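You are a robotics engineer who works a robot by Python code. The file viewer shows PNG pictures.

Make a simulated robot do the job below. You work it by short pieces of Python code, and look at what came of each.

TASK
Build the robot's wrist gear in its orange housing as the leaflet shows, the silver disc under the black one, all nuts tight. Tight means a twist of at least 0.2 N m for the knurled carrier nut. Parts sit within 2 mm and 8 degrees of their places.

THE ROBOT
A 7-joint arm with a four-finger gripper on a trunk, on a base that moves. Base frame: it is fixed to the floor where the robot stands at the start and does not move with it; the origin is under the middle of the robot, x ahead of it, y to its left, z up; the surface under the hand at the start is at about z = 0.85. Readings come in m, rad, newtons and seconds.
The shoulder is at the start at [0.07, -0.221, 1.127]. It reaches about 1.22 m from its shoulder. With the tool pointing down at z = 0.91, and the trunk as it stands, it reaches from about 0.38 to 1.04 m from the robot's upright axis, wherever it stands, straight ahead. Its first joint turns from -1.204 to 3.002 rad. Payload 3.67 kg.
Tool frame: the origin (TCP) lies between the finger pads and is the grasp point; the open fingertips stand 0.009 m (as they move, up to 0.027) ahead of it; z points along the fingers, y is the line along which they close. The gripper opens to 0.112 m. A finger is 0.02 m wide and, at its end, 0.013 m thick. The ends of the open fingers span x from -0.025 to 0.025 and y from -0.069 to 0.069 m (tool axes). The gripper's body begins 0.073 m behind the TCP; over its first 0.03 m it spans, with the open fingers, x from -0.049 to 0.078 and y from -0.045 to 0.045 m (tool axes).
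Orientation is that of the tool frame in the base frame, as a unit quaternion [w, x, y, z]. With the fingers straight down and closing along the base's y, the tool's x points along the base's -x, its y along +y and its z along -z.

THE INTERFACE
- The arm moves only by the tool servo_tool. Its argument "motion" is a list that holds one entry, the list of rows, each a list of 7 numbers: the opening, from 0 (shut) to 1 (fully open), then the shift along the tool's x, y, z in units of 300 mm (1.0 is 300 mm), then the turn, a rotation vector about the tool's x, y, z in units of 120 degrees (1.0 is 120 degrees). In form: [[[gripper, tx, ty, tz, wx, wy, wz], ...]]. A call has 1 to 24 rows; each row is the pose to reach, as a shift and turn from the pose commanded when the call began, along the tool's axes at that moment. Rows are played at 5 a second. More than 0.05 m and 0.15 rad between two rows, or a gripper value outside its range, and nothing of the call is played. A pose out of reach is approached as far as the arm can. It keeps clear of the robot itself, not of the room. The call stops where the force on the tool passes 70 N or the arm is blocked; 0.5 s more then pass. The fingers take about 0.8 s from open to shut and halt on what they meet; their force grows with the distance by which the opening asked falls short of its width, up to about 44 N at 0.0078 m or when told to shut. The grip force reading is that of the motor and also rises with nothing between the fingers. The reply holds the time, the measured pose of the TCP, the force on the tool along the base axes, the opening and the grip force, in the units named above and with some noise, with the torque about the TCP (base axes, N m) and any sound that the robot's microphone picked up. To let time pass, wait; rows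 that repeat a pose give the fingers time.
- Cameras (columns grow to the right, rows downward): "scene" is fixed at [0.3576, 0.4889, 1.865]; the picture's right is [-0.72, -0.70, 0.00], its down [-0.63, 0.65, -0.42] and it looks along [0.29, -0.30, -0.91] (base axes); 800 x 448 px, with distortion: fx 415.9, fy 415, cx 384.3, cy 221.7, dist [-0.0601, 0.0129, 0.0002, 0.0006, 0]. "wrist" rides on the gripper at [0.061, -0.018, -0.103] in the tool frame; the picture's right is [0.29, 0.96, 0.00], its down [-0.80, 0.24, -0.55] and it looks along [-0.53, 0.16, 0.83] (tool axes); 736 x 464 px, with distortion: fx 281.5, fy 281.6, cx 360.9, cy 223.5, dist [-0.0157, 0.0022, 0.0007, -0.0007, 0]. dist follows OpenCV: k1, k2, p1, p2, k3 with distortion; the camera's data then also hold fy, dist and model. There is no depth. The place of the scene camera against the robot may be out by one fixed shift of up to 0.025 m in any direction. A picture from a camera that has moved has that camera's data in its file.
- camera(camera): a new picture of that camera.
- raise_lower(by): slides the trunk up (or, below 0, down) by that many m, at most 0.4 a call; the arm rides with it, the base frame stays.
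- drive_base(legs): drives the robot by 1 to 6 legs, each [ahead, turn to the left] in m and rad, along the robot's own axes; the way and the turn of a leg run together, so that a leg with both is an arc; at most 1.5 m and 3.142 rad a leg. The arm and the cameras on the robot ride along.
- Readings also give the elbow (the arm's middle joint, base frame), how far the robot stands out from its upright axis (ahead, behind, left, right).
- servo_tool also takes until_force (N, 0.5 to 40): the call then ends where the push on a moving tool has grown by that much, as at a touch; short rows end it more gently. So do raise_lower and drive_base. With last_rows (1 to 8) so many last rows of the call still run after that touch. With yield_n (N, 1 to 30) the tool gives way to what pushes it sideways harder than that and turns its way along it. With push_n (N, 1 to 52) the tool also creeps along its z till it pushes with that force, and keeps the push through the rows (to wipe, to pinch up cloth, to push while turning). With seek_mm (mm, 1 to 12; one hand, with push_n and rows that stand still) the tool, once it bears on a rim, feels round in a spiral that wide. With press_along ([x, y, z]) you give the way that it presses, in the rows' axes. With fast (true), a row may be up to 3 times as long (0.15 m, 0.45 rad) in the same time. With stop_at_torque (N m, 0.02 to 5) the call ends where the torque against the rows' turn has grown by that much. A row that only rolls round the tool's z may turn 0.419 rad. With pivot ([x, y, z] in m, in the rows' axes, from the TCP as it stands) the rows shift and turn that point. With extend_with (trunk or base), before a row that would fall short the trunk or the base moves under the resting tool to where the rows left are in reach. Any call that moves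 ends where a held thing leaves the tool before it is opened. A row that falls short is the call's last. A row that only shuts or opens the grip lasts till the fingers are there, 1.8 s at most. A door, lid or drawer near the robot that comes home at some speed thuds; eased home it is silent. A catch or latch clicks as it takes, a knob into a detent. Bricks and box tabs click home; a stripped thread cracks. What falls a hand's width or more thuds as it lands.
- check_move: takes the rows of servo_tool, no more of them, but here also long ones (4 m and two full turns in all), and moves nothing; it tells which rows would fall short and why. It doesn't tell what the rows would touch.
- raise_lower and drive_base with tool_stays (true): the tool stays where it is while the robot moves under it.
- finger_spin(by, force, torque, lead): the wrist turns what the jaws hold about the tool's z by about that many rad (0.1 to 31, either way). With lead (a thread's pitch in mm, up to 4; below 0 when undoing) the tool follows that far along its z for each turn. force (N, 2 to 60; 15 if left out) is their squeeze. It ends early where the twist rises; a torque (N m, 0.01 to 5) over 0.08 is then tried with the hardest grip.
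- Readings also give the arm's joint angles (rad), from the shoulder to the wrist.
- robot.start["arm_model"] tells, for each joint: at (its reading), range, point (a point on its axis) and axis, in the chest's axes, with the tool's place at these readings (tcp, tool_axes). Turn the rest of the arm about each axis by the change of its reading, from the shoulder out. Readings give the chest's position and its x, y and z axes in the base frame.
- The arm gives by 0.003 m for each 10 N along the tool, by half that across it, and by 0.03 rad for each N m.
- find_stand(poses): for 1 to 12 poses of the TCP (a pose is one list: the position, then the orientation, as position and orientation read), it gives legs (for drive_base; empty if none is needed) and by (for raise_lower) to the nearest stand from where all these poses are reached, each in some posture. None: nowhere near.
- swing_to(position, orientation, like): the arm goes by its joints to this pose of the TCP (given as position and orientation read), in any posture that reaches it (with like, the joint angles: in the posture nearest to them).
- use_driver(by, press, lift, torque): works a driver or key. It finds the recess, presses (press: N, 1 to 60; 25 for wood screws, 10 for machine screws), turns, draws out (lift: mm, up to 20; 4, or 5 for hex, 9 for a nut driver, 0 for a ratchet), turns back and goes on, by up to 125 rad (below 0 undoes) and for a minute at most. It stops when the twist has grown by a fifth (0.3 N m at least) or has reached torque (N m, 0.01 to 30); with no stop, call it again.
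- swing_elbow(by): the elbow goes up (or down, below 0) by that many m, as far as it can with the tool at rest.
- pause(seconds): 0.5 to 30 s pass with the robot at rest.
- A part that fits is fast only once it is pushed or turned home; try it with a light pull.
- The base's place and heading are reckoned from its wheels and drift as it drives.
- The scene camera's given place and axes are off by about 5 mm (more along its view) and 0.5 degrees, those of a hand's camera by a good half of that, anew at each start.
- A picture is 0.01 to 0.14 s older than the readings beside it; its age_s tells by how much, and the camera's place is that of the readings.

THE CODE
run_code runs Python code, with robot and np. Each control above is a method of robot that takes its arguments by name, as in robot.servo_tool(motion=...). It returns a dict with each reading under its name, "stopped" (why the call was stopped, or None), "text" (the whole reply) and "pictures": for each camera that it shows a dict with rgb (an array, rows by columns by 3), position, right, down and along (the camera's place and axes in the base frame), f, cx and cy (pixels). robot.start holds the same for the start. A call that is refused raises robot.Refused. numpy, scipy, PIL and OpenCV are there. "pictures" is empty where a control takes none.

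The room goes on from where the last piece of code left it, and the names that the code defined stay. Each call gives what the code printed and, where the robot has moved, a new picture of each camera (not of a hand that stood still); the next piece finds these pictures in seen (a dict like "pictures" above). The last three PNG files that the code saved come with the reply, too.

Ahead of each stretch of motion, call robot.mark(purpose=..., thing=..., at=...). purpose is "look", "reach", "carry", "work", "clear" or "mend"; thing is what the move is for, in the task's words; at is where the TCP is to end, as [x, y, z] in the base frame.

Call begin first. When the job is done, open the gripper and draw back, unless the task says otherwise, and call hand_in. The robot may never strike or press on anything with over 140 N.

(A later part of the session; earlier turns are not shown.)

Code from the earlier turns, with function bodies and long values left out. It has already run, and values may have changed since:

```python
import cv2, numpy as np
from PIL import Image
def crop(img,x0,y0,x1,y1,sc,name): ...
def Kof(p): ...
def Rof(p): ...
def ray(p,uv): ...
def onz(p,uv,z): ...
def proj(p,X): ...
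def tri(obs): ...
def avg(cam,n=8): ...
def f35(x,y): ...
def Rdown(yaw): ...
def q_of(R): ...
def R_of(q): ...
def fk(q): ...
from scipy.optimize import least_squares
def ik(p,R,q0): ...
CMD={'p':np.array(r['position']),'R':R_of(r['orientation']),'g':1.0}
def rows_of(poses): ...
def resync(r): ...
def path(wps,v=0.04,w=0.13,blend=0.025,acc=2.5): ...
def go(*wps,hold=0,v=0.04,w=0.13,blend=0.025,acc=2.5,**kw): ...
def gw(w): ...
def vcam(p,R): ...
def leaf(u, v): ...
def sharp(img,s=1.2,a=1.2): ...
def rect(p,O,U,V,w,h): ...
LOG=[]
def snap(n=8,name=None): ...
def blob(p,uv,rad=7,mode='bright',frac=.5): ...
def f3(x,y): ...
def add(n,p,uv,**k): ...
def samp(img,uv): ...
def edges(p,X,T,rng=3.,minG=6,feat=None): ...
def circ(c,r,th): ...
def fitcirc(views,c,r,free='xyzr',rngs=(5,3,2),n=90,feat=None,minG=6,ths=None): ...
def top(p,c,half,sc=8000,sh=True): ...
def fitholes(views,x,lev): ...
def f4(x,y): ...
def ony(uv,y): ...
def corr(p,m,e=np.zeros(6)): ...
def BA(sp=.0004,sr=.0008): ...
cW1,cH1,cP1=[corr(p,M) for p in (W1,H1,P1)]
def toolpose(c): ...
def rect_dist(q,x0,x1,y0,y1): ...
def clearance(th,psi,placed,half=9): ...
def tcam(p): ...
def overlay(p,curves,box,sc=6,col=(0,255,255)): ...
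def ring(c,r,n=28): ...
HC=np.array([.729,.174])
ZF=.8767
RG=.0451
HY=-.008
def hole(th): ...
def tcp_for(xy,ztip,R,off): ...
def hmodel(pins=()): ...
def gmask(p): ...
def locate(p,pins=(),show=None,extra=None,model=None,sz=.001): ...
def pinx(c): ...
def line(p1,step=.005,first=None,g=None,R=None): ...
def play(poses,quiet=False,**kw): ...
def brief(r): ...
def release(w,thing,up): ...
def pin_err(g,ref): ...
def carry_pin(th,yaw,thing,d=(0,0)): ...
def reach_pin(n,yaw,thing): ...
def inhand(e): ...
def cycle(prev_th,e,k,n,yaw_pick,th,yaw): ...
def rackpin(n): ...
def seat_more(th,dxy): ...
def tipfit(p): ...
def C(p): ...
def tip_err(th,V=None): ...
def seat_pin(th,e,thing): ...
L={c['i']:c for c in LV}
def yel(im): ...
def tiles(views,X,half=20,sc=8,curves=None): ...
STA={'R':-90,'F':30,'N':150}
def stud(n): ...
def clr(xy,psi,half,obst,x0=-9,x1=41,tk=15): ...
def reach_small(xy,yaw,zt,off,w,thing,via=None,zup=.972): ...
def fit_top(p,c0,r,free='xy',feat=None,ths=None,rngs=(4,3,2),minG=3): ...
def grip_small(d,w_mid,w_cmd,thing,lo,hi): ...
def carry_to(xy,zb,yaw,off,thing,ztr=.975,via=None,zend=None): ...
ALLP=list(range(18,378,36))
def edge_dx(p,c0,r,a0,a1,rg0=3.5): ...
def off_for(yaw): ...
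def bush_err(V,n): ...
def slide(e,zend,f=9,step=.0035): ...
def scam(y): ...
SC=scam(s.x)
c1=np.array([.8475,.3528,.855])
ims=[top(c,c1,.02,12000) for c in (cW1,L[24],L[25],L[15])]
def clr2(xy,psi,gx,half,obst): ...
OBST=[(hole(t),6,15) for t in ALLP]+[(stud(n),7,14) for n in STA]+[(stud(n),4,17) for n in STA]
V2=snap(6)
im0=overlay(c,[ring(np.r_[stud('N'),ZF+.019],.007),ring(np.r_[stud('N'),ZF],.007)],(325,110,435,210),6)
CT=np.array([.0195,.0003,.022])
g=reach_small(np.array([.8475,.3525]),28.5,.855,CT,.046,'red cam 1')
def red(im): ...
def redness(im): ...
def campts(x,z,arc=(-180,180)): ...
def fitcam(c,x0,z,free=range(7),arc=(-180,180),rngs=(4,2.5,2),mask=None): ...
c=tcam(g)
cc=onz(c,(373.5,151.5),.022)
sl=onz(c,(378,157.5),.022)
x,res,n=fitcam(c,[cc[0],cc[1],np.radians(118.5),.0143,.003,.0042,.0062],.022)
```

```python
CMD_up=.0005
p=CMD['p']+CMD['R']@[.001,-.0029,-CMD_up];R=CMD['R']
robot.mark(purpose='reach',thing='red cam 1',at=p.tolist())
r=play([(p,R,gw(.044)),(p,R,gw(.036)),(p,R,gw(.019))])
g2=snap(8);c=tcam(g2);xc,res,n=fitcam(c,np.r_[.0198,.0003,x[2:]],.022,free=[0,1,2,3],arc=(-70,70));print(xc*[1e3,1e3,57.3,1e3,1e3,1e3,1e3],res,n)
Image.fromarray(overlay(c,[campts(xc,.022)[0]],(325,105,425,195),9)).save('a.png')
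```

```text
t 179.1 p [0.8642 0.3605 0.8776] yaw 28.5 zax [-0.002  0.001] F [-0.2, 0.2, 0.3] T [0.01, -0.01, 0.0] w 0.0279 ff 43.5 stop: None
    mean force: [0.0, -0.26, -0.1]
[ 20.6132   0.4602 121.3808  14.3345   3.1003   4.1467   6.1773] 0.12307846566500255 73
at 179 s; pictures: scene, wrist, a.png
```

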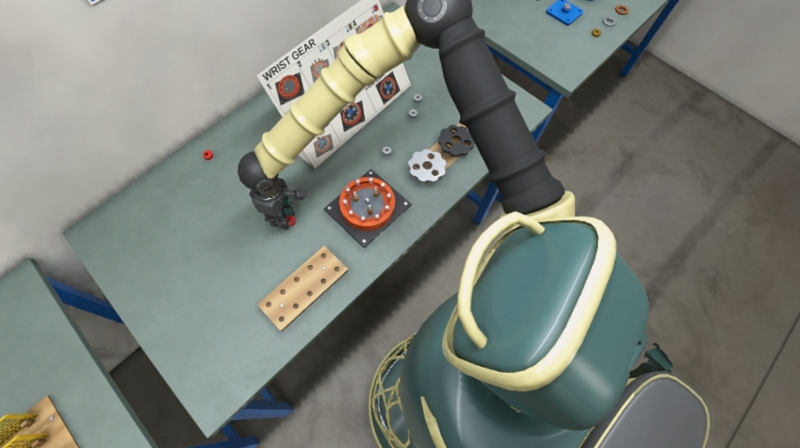

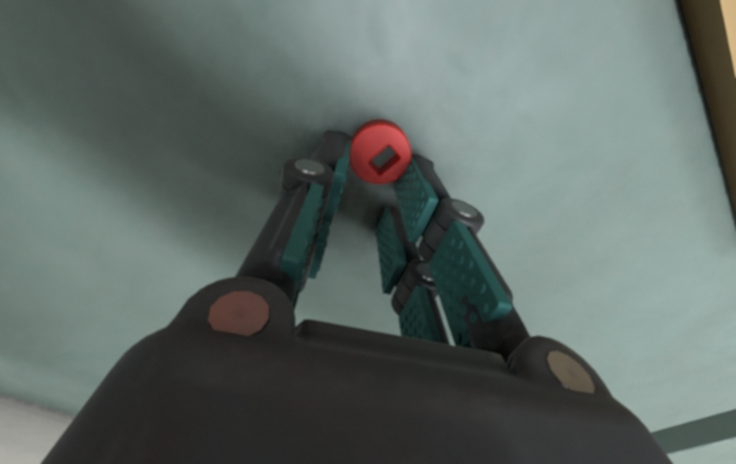

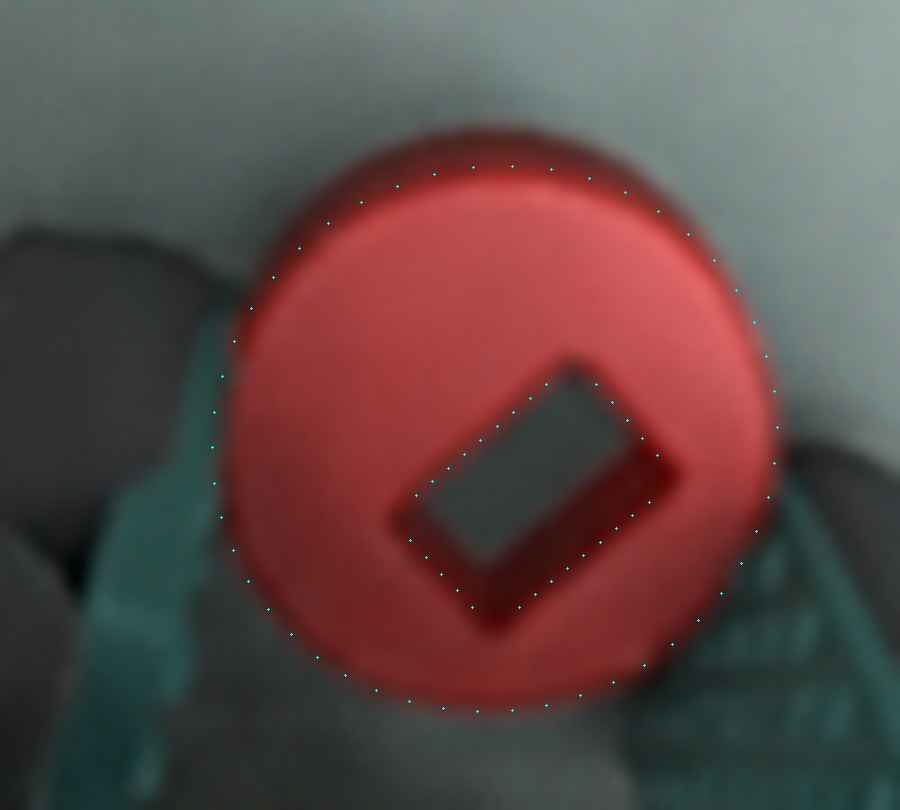

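```python
ZT=.019
xc,res,n=fitcam(c,[.0215,0,xc[2],.014,.003,.00405,.00605],ZT,free=[0,1,2,3,4,5,6],arc=(-70,70));print(xc*[1e3,1e3,57.3,1e3,1e3,1e3,1e3],res,n)
def slot_of(x,z): return np.r_[x[:2]+x[4]*np.array([np.cos(x[2]),np.sin(x[2])]),z]
psi=90+np.degrees(HY)-180+np.degrees(xc[2]);print(psi)
OFF=off_for(psi)
V=carry_to(HC,.904,psi,slot_of(xc,ZT+.01),'red cam 1',zend=.906)
def shaftpts(z,hx=.006,hy=.004):
    t=np.linspace(-1,1,9)[:,None];u=np.array([np.cos(HY),np.sin(HY),0]);v=np.array([-u[1],u[0],0]);c=np.r_[HC,z]
    return np.vstack([c+s*hy*v+t*hx*u for s in(-1,1)]+[c+s*hx*u+t*hy*v for s in(-1,1)])
def cam_err(V,xc,sgn=1):
    c=locate(V,pins=ALLP);tp,tR=toolpose(c)
    x,res,n=fitcam(tcam(V),xc,ZT,free=[0,1,2],arc=(-70,70),rngs=(2.5,2))
    e=tp+tR@slot_of(x,ZT+.01)-np.r_[HC,.896];u=tR@[np.cos(x[2]),np.sin(x[2]),0]
    da=np.degrees(np.arctan2(sgn*u[1],sgn*u[0])-HY)-90
    print(c['fit'],(tp-CMD['p'])*1000,'cam',x[:3]*[1e3,1e3,57.3],res,'e',e*1000,'dang',da)
    Image.fromarray(overlay(c,[tp+campts(x,ZT)[0]@tR.T,shaftpts(.896),ring(np.r_[HC,ZF],RG,90)]+[ring(np.r_[stud(n),.919],.003) for n in STA],(290,70,480,250),6)).save('a.png')
    return e,da
e,da=cam_err(V,xc)
```

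```text
[ 21.7738  -0.0645 121.2758  13.8645   3.1337   3.9799   5.8501] 0.07919937430680707 73
30.808512218571096
t 182.5 p [0.7457 0.1831 0.9326] yaw 30.9 zax [0.003 0.005] F [0.3, -0.2, 0.0] T [-0.01, -0.01, 0.01] w 0.0279 ff 43.1 stop: None
(array([-0.7697,  0.2327, -0.682 ]), 83, 0.12, 78) [-0.2305 -0.3916  0.318 ] cam [ 21.7744  -0.142  121.2041] 0.183390736618028 e [-0.6916  0.29    7.2561] dang 0.15499781173033966
at 183 s; pictures: scene, wrist, a.png
```

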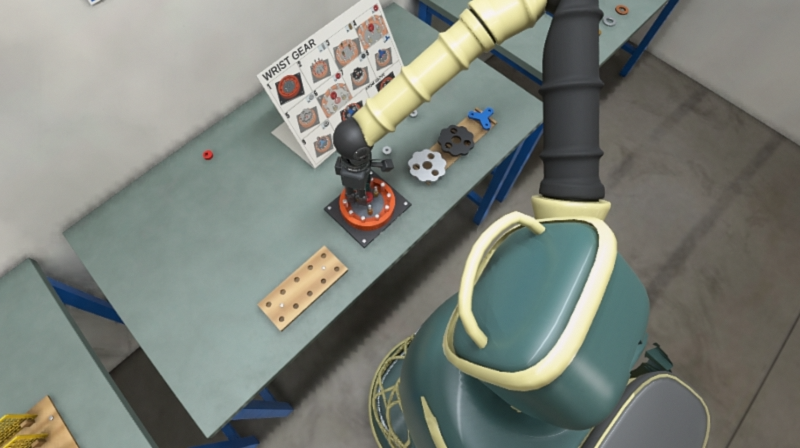

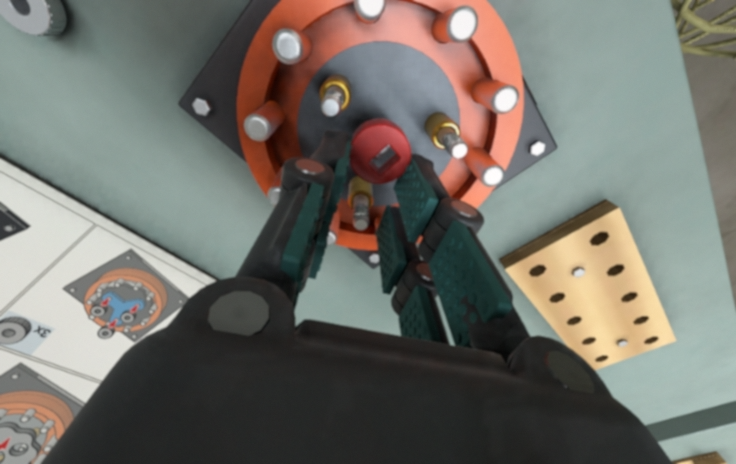

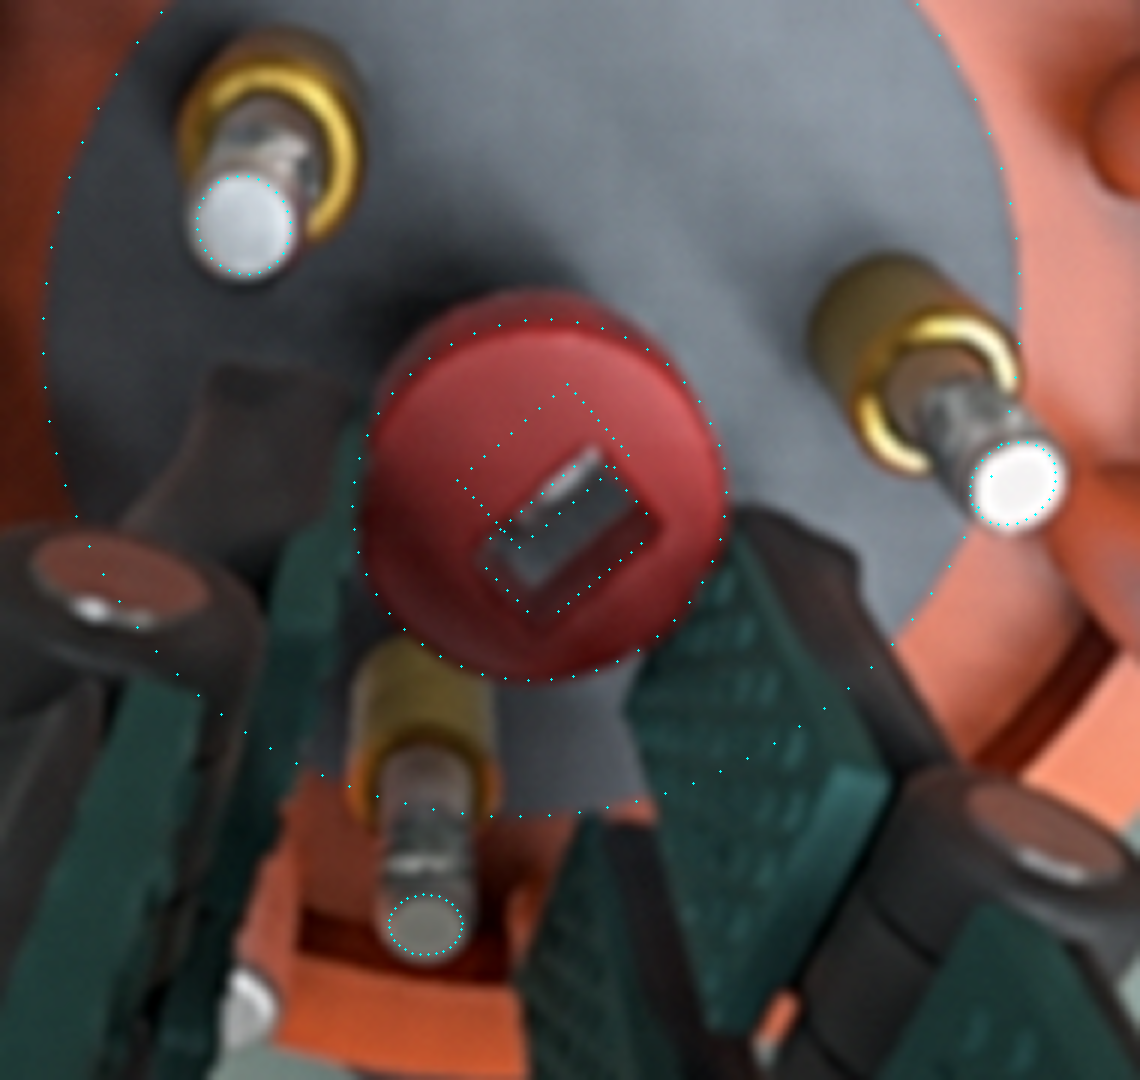

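```python
z0=CMD['p'][2]
r=slide(e,z0-.0295,f=6,step=.003)
V2=snap(8);e2,da=cam_err(V2,xc);print('bottom above floor',(e2[2]+.896-ZF)*1000)
```

```text
t 185.3 p [0.7471 0.1824 0.909 ] yaw 30.9 zax [-0.004  0.001] F [-3.1, -1.7, 1.6] T [-0.02, 0.05, 0.01] w 0.0279 ff 42.9 stop: stopped in row 11: the force on the tool changed by as much as was ask
(array([-0.9426, -0.1084, -2.071 ]), 79, 0.11, 71) [-0.4034 -0.7326 -1.071 ] cam [ 21.7289  -0.0703 121.2758] 0.13367618378016216 e [ -0.2882  -0.3765 -17.7215] dang 0.012138944096278692
bottom above floor 1.5785361184985636
at 185 s; pictures: scene, wrist, a.png
```

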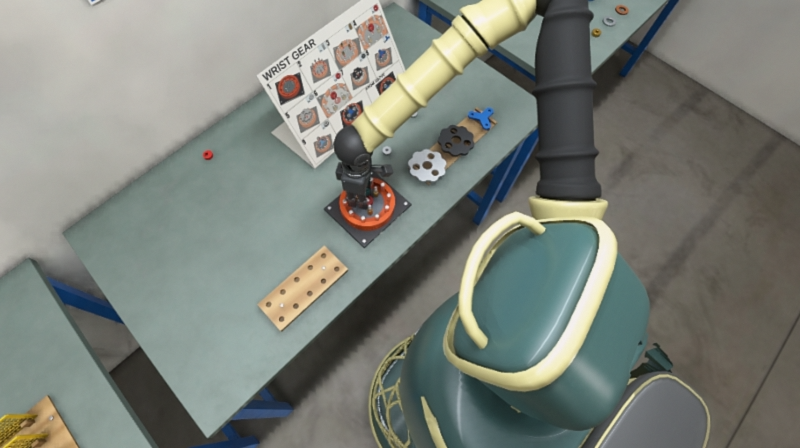

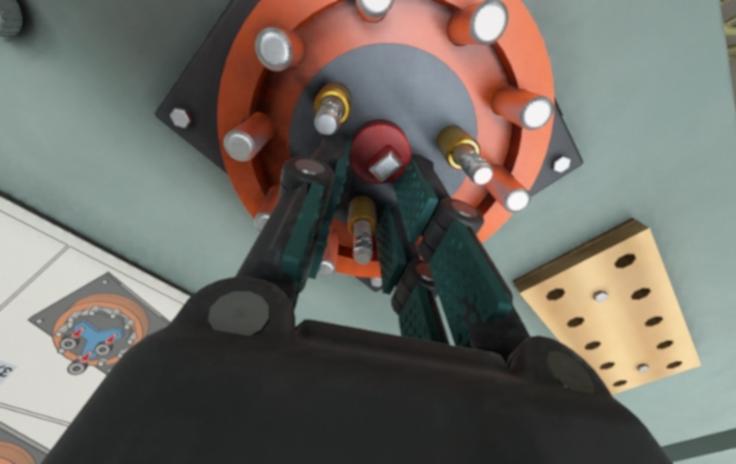

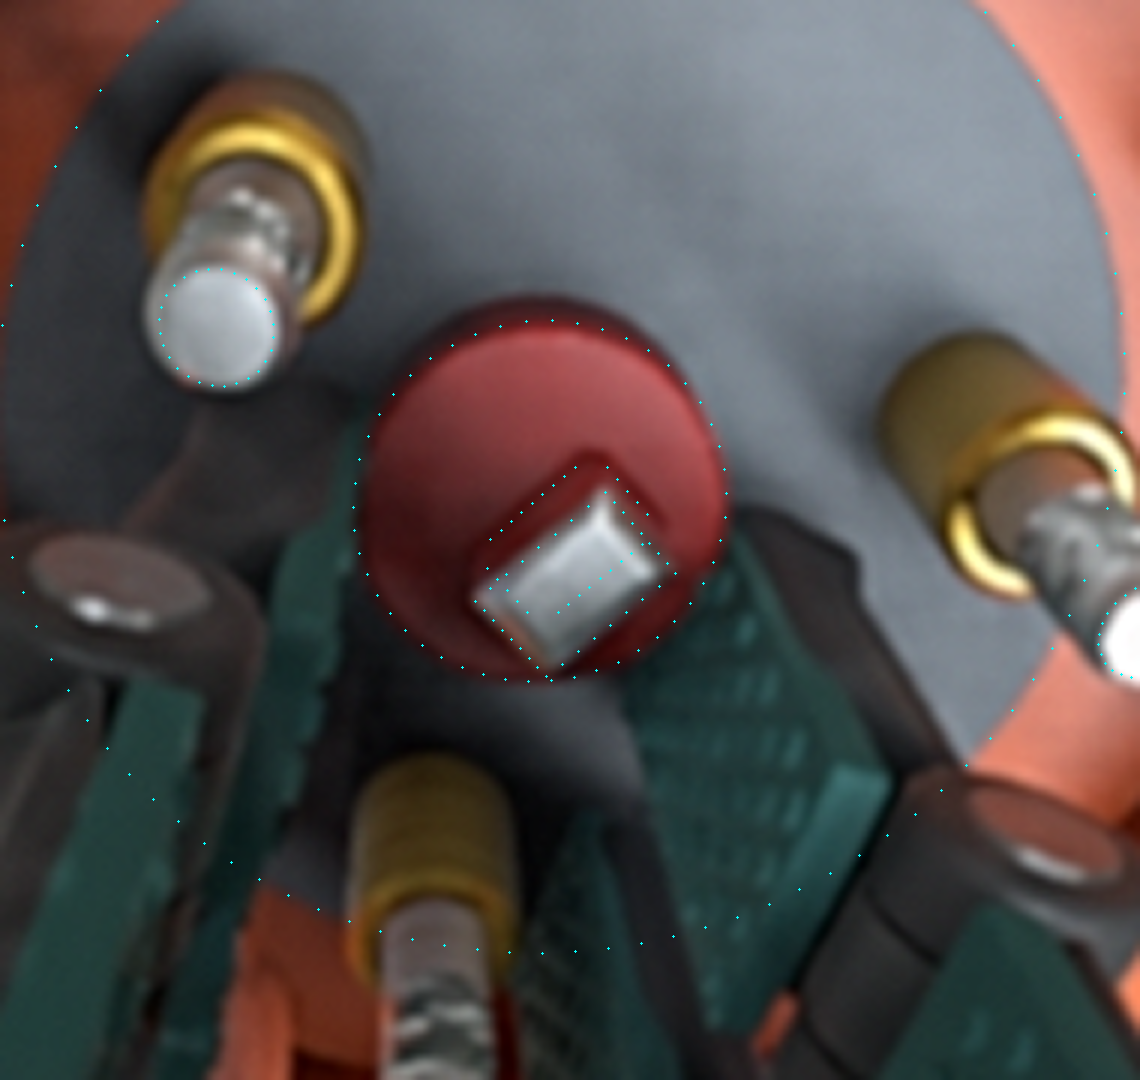

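```python
LV2={}
for i,p in enumerate(LOG):
    if i>35 and np.linalg.norm(p['cp'][:2]-HC)<.1:
        yaw=np.degrees(np.arctan2(-p['cR'][1,0],-p['cR'][0,0]));yaw=yaw+360 if yaw<-100 else yaw
        OFF=off_for(yaw);LV2[i]=locate(p,pins=ALLP);print(i,p['cp'],round(yaw),toolpose(LV2[i])[0])
OFF=off_for(31)
for n,o in {'silver':[(L[5],(180,206)),(L[6],(156,227)),(LV2[46],(116,221.5)),(LV2[47],(87,242)),(L[0],(42,28)),(SC,(426.8,164.7))],'black':[(L[5],(88,275)),(L[6],(59,300)),(SC,(455.8,139))]}.items():
    print(n,tri([(c,np.array(u)) for c,u in o]))
Image.fromarray(np.hstack([top(L[5],[.697,-.085,.872],.135,3400),top(SC,[.697,-.14,.872],.19,3400*.135/.19+.1)])).save('a.png')
```

```text
37 [0.7419 0.1818 0.9585] 218 [0.7442 0.183  0.9591]
38 [0.7429 0.1801 0.9528] 218 [0.7455 0.1815 0.9526]
39 [0.7424 0.1796 0.9244] 218 [0.7452 0.1805 0.9258]
40 [0.7424 0.1796 0.9244] 218 [0.7451 0.182  0.9248]
42 [0.7206 0.1589 0.9585] 112 [0.7231 0.1571 0.9594]
43 [0.7202 0.159  0.9285] 112 [0.7223 0.1575 0.9291]
44 [0.7202 0.159  0.9285] 112 [0.7224 0.1572 0.9288]
46 [0.714  0.1795 0.9585] -38 [0.7136 0.1808 0.9593]
47 [0.7146 0.1785 0.9285] -38 [0.7145 0.1798 0.9294]
48 [0.7146 0.1785 0.9285] -38 [0.7138 0.1804 0.929 ]
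51 [0.7471 0.1827 0.932 ] 31 [0.7469 0.1823 0.9323]
52 [0.7478 0.1824 0.9083] 31 [0.7474 0.1817 0.9072]
silver (array([ 0.6959, -0.0306,  0.8691]), [array([-0.4,  0.3]), array([0.5, 1.3]), array([-0.8,  0.2]), array([0.3, 0.6]), array([2.2, 1.9]), array([0.4, 0.6])])
black (array([ 0.6953, -0.155 ,  0.8708]), [array([0.1, 0.2]), array([0.4, 0.9]), array([0.2, 0.3])])
at 185 s; pictures: a.png
```

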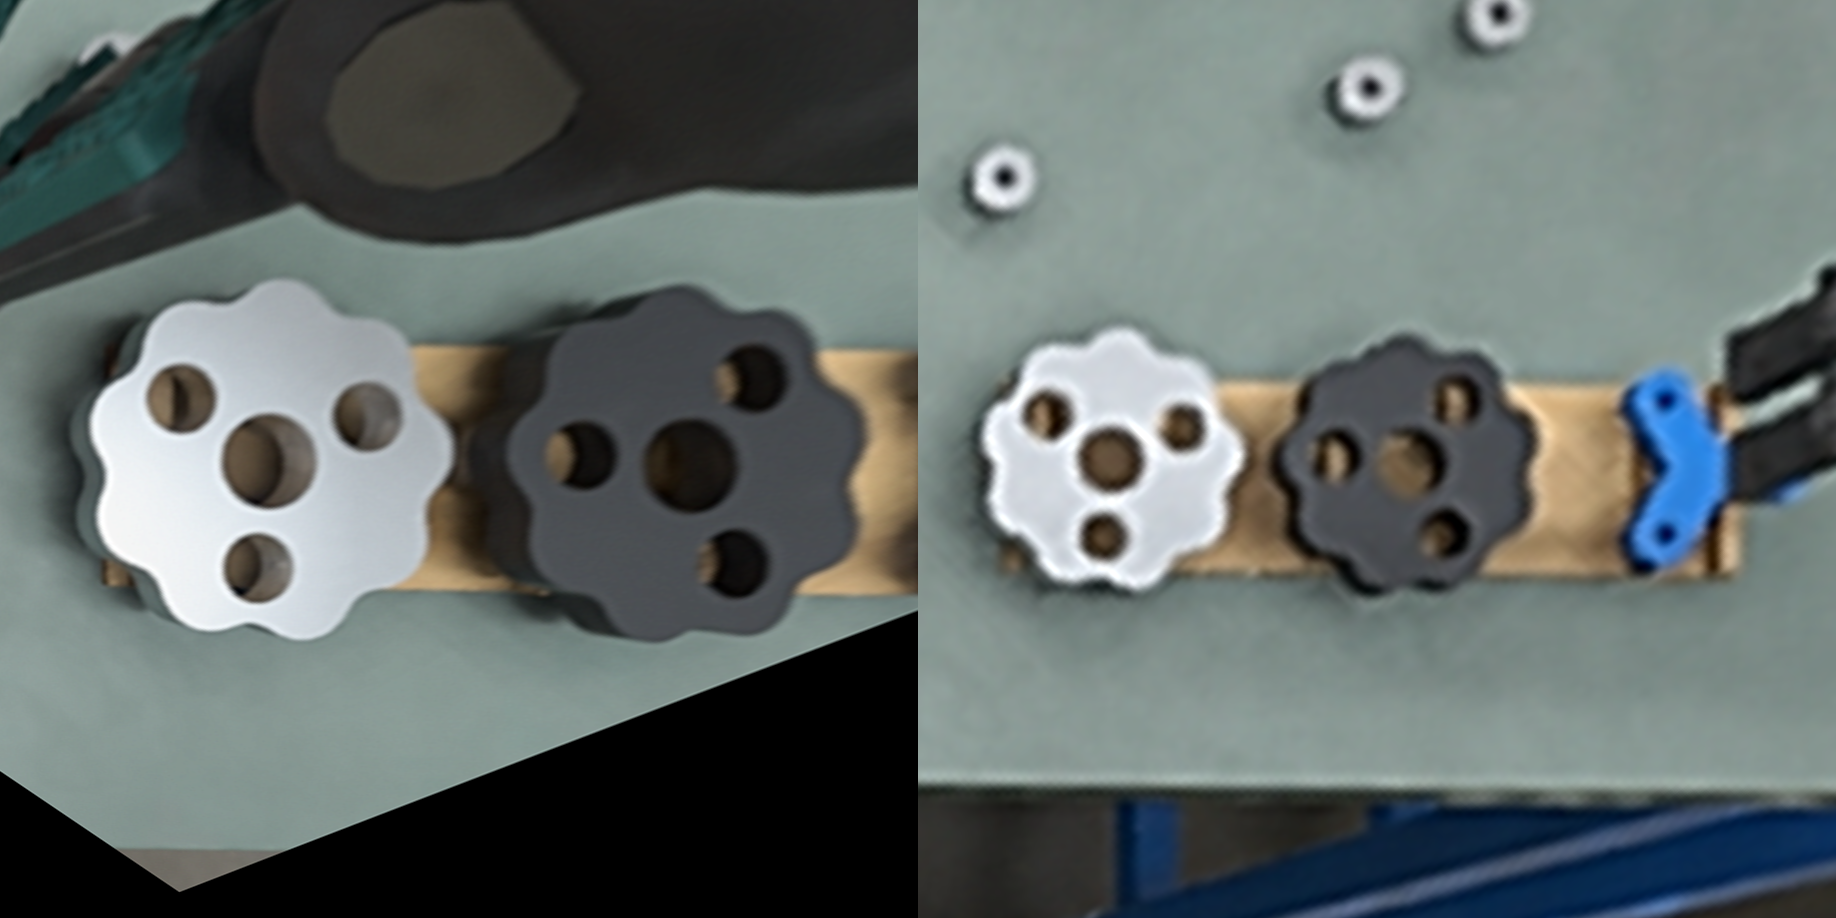

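```python
def discpts(x,black=False,n=108):
    """x: cx,cy,z,angle of a hole,scale,pin offset,centre r,hole r"""
    t=np.linspace(0,2*np.pi,n,endpoint=False);Rr,ee=.058,.003
    P=np.c_[Rr*np.cos(t)-ee*np.cos(10*t),Rr*np.sin(t)-ee*np.sin(10*t)];D=np.c_[-Rr*np.sin(t)+10*ee*np.sin(10*t),Rr*np.cos(t)-10*ee*np.cos(10*t)];D/=np.linalg.norm(D,axis=1)[:,None]
    P=P-x[5]*np.c_[D[:,1],-D[:,0]]
    if black: P=-P;D=-D
    th=np.linspace(0,2*np.pi,24,endpoint=False);u=np.c_[np.cos(th),np.sin(th)];v=np.c_[-u[:,1],u[:,0]]
    PP=[P,u*x[6]]+[.032*np.array([np.cos(a),np.sin(a)])+u*x[7] for a in np.radians([0,120,240])];DD=[D,v,v,v,v]
    c,s=np.cos(x[3]),np.sin(x[3]);Rm=np.array([[c,s],[-s,c]]);P=np.vstack(PP)@Rm*x[4]+x[:2];D=np.vstack(DD)@Rm
    return np.c_[P,np.full(len(P),x[2])],np.c_[D,np.zeros(len(D))]
DSC=np.array([1e3,1e3,1e3,50,50,1e3,1e3,1e3])
def fitdisc(views,x0,free,black=False,rngs=(5,3,2),minG=4,masks=None,sel=None):
    x=np.array(x0,float);free=list(free)
    for rg in rngs:
        X,T=discpts(x,black);D=[]
        for j,c in enumerate(views):
            e_,n,ok=edges(c,X,T,rg,minG)
            if masks is not None:
                ui=np.clip(e_.round().astype(int),0,[735,463]);ok&=~masks[j][ui[:,1],ui[:,0]]
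            if sel is not None: ok&=sel(X)
            D.append((c,e_,n,ok))
        def f(y):
            q=x.copy();q[free]=y/DSC[free];X=discpts(q,black)[0];return np.concatenate([((proj(c,X)-e_)*n).sum(1)[ok] for c,e_,n,ok in D])
        s=least_squares(f,x[free]*DSC[free],loss='cauchy',f_scale=.3);x[free]=s.x/DSC[free]
    return x,round(float(np.median(abs(s.fun))),2),len(s.fun)
def showd(x): return x*[1,1,1,57.296,1,1e3,1e3,1e3]
xs,res,n=fitdisc([L[5],L[6],LV2[46],LV2[47],L[0]],[.696,-.0306,.871,np.radians(54.4),1.004,.0063,.0142,.0102],[0,1,2,3,5,6,7]);print(showd(xs),res,n)
xb,res,n=fitdisc([L[5],L[6]],np.r_[.6955,-.155,xs[2],np.radians(84),xs[4:]],[0,1,3],black=True,minG=2);print(showd(xb),res,n)
xlow=xs.copy();xlow[2]-=.009
Image.fromarray(overlay(L[5],[discpts(xs)[0],discpts(xb,True)[0],discpts(xlow)[0][:108]],(0,115,280,330),5)).save('a.png')
```

```text
[ 0.6963 -0.0318  0.8689 54.2867  1.004   6.4013 14.2069 10.402 ] 0.23 908
[ 0.6949 -0.1579  0.8689 84.2051  1.004   6.4013 14.2069 10.402 ] 0.19 354
at 185 s; pictures: a.png
```

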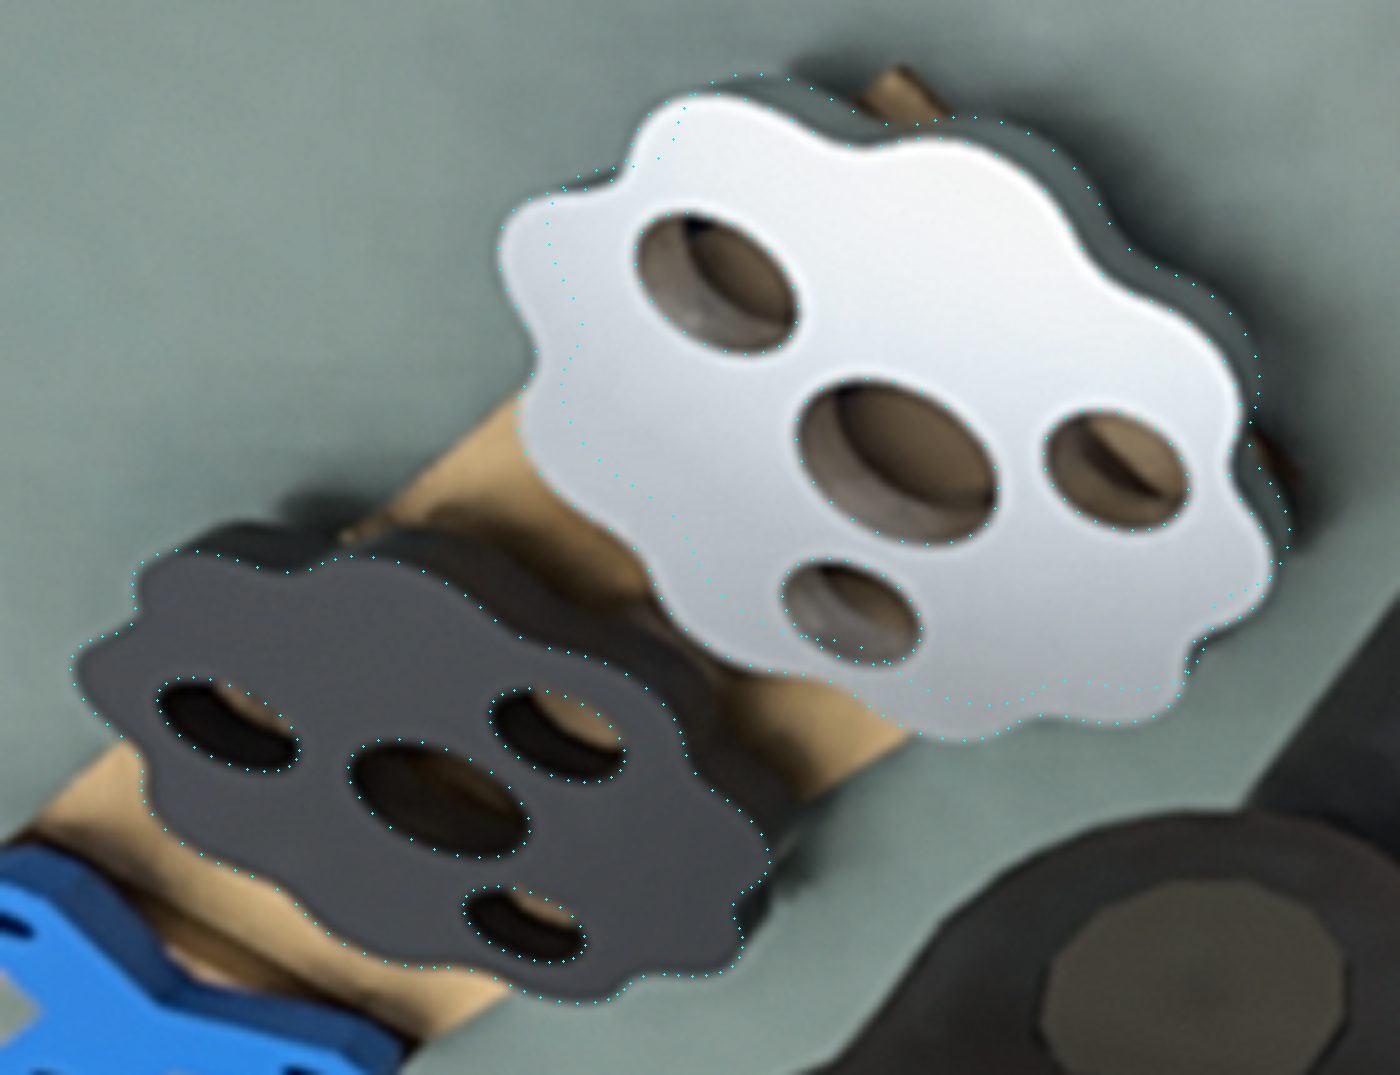

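```python
r=release(.032,'red cam 1',.97);brief(r)
V2=snap(8);c=locate(V2,pins=ALLP)
xcam=np.array([HC[0],HC[1]-.003,np.radians(90)+HY,.014,.003,.004,.006])
im0=overlay(c,[campts(xcam,ZF+.01)[0],ring([xcam[0],xcam[1],ZF],.014)],(325,105,435,205),6)
psi=np.degrees(xs[3])+10;R=Rdown(np.radians(psi));OFF=off_for(psi)
DT=np.array([0,.0008,.009])
t=xs[:3]-R@DT-OFF;print(psi,t)
robot.mark(purpose='reach',thing='silver disc',at=t.tolist())
r=go((np.r_[CMD['p'][:2],.94],None,None),(np.r_[CMD['p'][:2],.975],None,None),(np.r_[t[:2]+[0,.03],.96],R,1),(t+[0,0,.018],R,1),v=.03,blend=.02,acc=3,hold=1)
g=snap(10);c=tcam(g)
xd=np.r_[0,.0008,.027,np.radians(psi+180)-xs[3],1.0,xs[5:]]
GM=cv2.dilate(gmask(g).astype(np.uint8),np.ones((3,3),np.uint8))>0
xd,res,n=fitdisc([c],xd,[0,1,2,3],rngs=(9,5,3,2),masks=[GM]);print(showd(xd),res,n)
Image.fromarray(im0).save('b.png')
Image.fromarray(overlay(c,[discpts(xd)[0]],(190,40,540,320),4)).save('a.png')
```

```text
t 185.9 p [0.748  0.1827 0.9075] yaw 30.9 zax [-0.004  0.001] F [0.2, 0.1, 1.0] T [0.02, -0.07, 0.0] w 0.0323 ff 0.2 stop: None
    mean force: [-1.54, -0.79, 0.59]
64.28652678417461 [ 0.6958 -0.031   0.8769]
t 189.1 p [ 0.6945 -0.0298  0.8932] yaw 64.3 zax [0.001 0.006] F [-0.5, -0.2, 0.3] T [0.0, 0.01, -0.03] w 0.1116 ff 0.0 stop: None
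[ -0.0015   0.0002   0.0234 189.9821   1.       6.4013  14.2069  10.402 ] 0.09 140
at 189 s; pictures: scene, wrist, b.png, a.png
```

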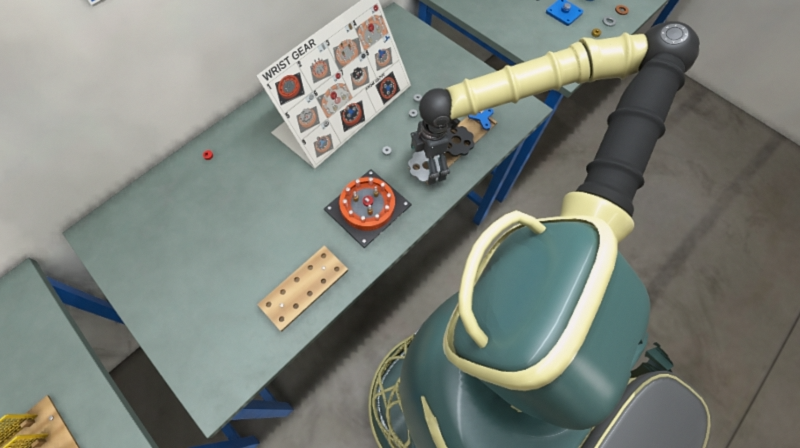

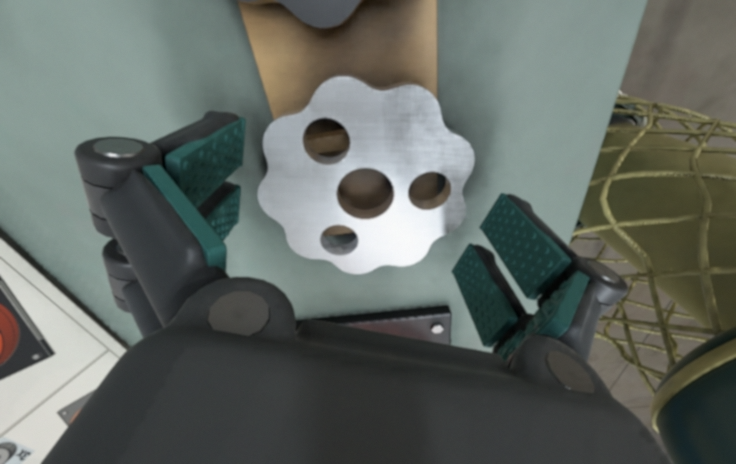

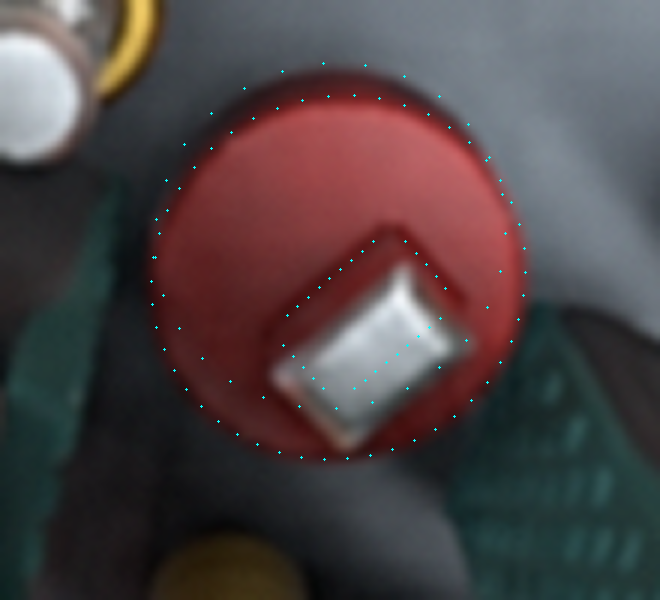

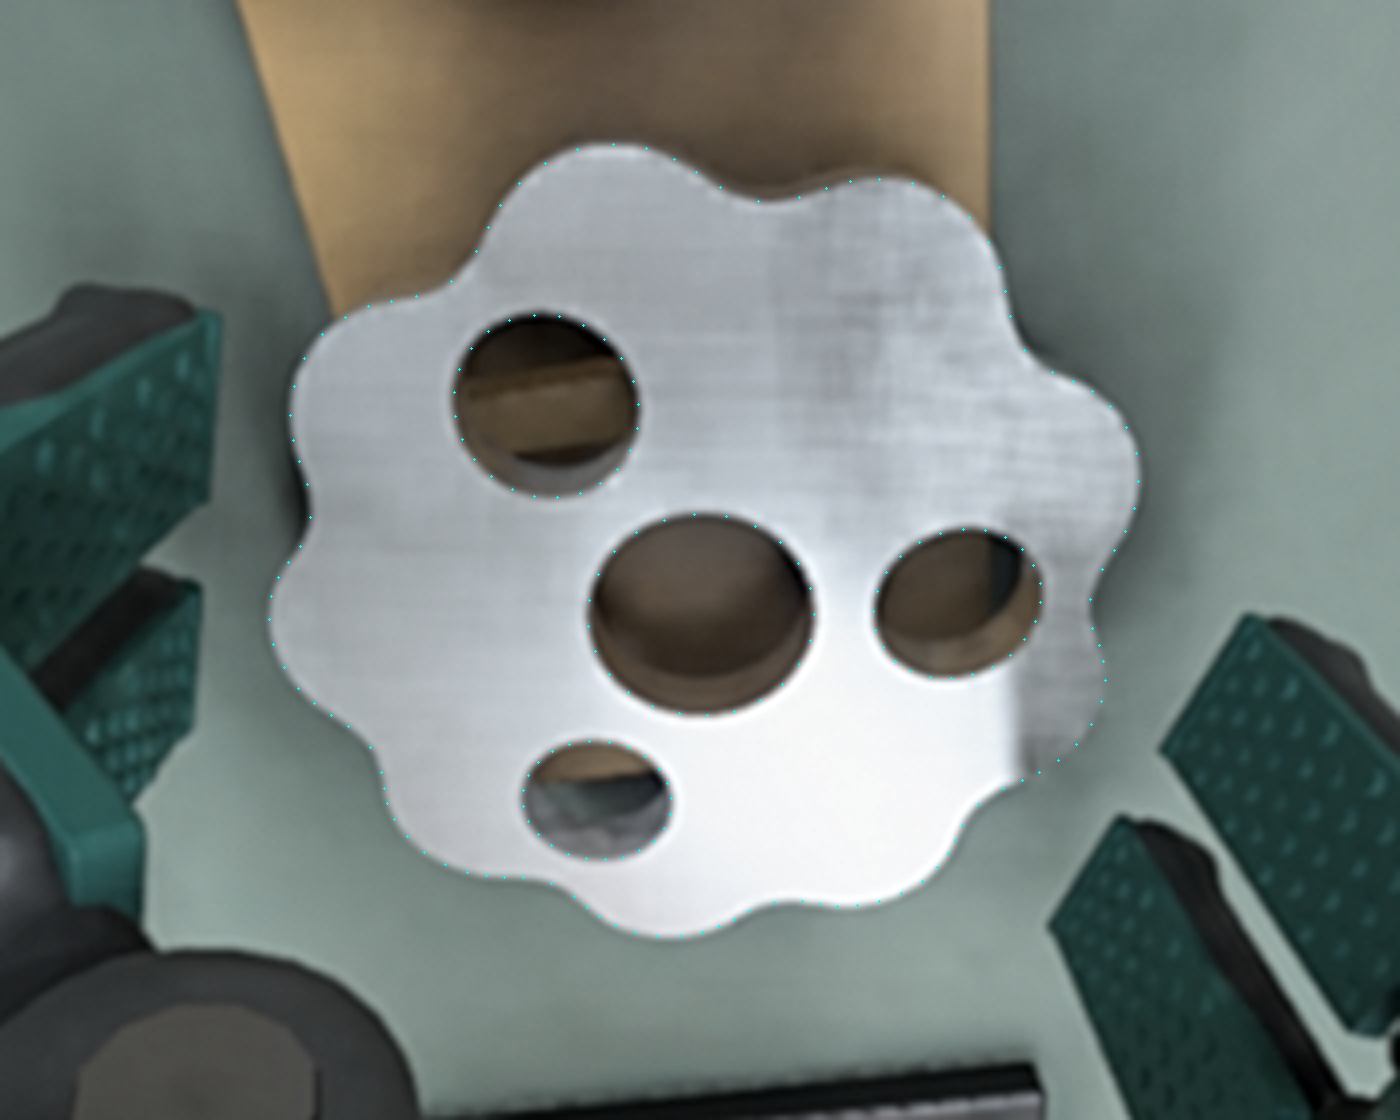

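```python
R=CMD['R'];p=CMD['p']+R@[xd[0],xd[1]+.0008,xd[2]-.0075]
robot.mark(purpose='reach',thing='silver disc',at=p.tolist())
r=play(line(p,.004),until_force=5);assert not r['stopped']
g=snap(8);c=tcam(g)
xd2,res,n=fitdisc([c],np.r_[0,-.0008,.0075,xd[3:]],[0,1,2,3],rngs=(6,3,2),masks=[GM]);print(showd(xd2),res,n)
Image.fromarray(overlay(c,[discpts(xd2)[0]],(190,60,540,330),4)).save('a.png')
```

```text
t 190.4 p [ 0.6956 -0.0289  0.877 ] yaw 64.3 zax [0.001 0.006] F [-0.6, -0.1, 0.7] T [0.05, 0.01, -0.05] w 0.1116 ff 0.0 stop: None
[  0.0009  -0.       0.0082 189.9286   1.       6.4013  14.2069  10.402 ] 0.12 153
at 190 s; pictures: scene, wrist, a.png
```

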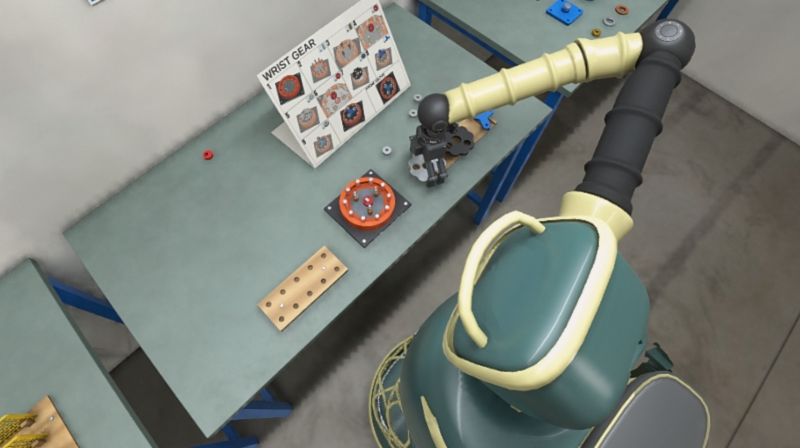

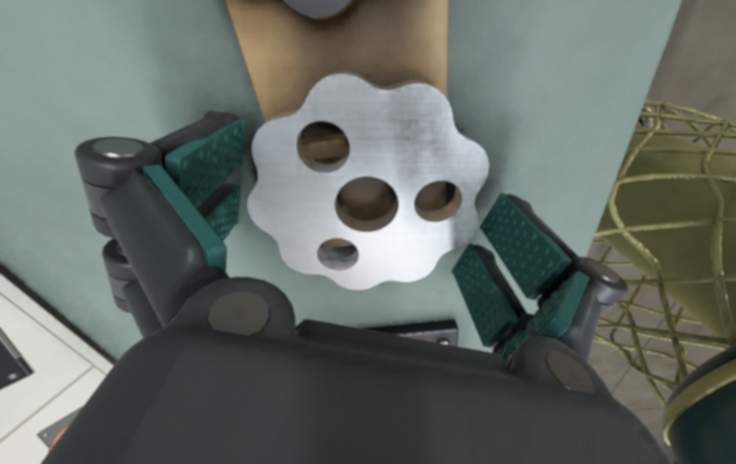

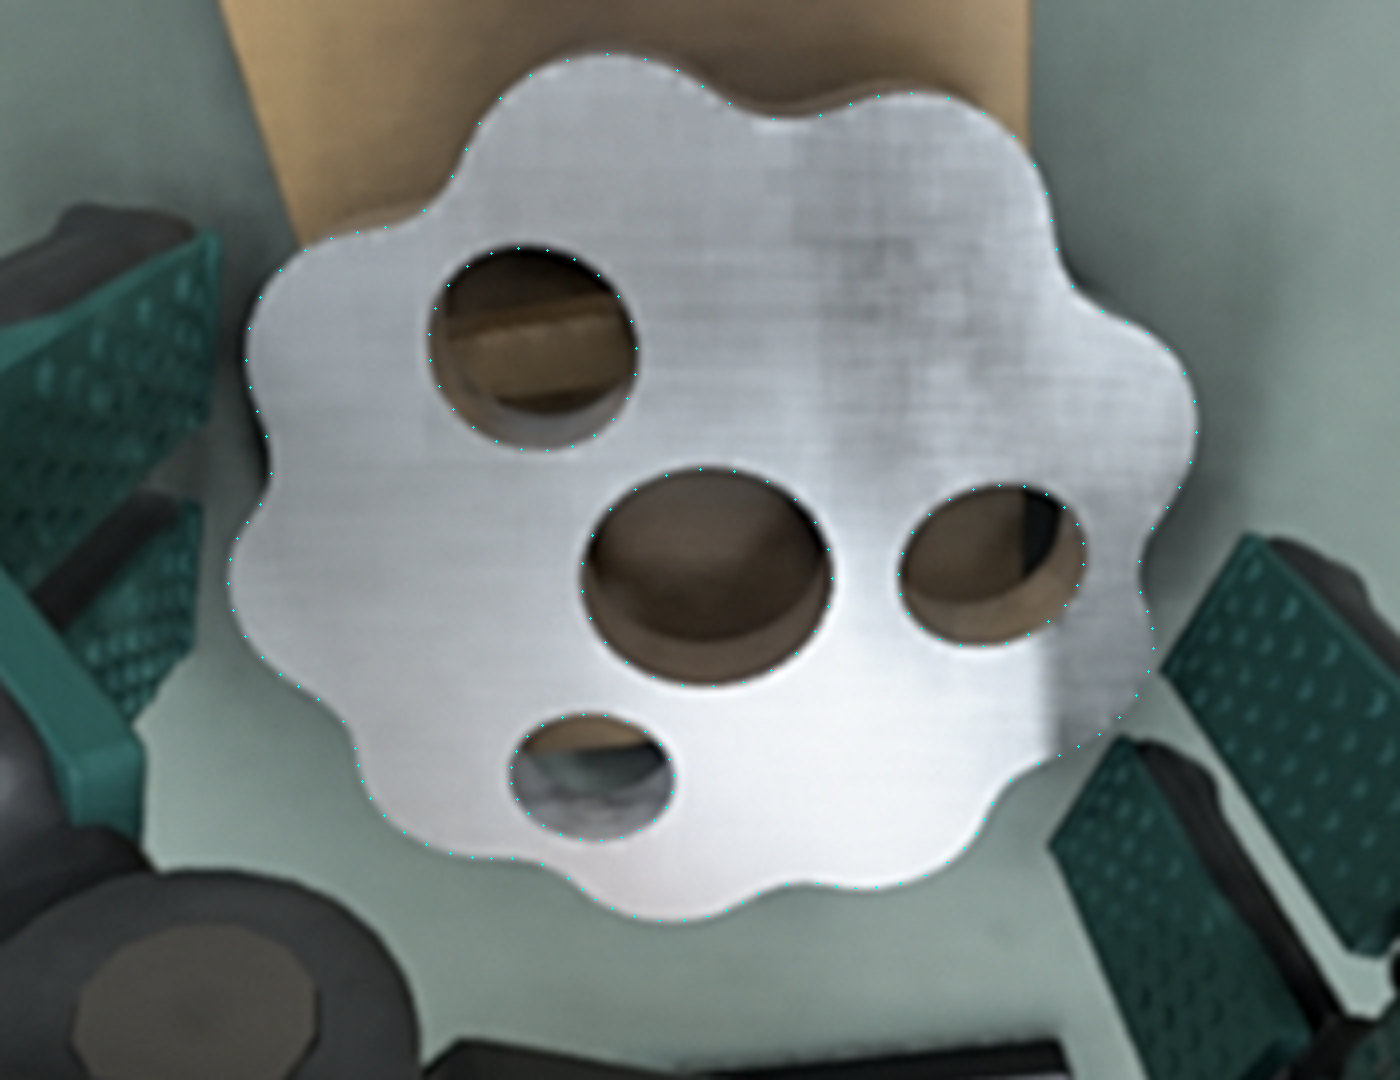

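```python
R=CMD['R'];p=CMD['p']+R@[.0006,.0006,.0013]
r=play([(p,R,1),(p,R,gw(.095))])
g=snap(8);c=tcam(g);GM2=gmask(g)
xd2,res,n=fitdisc([c],np.r_[0,-.0008,.007,xd[3:]],[0,1,2,3],rngs=(5,3,2),masks=[GM2]);print(showd(xd2),res,n)
lo=xd2.copy();lo[2]+=.01
Image.fromarray(overlay(c,[discpts(xd2)[0],discpts(lo)[0][108:]],(190,60,540,330),4)).save('a.png')
```

```text
t 191.1 p [ 0.6942 -0.0294  0.8768] yaw 64.4 zax [-0.     0.004] F [-1.0, 0.2, 2.3] T [0.0, 0.04, 0.07] w 0.1056 ff 43.9 stop: None
[  0.0002  -0.0007   0.0073 190.1854   1.       6.4013  14.2069  10.402 ] 0.13 121
at 191 s; pictures: scene, wrist, a.png
```

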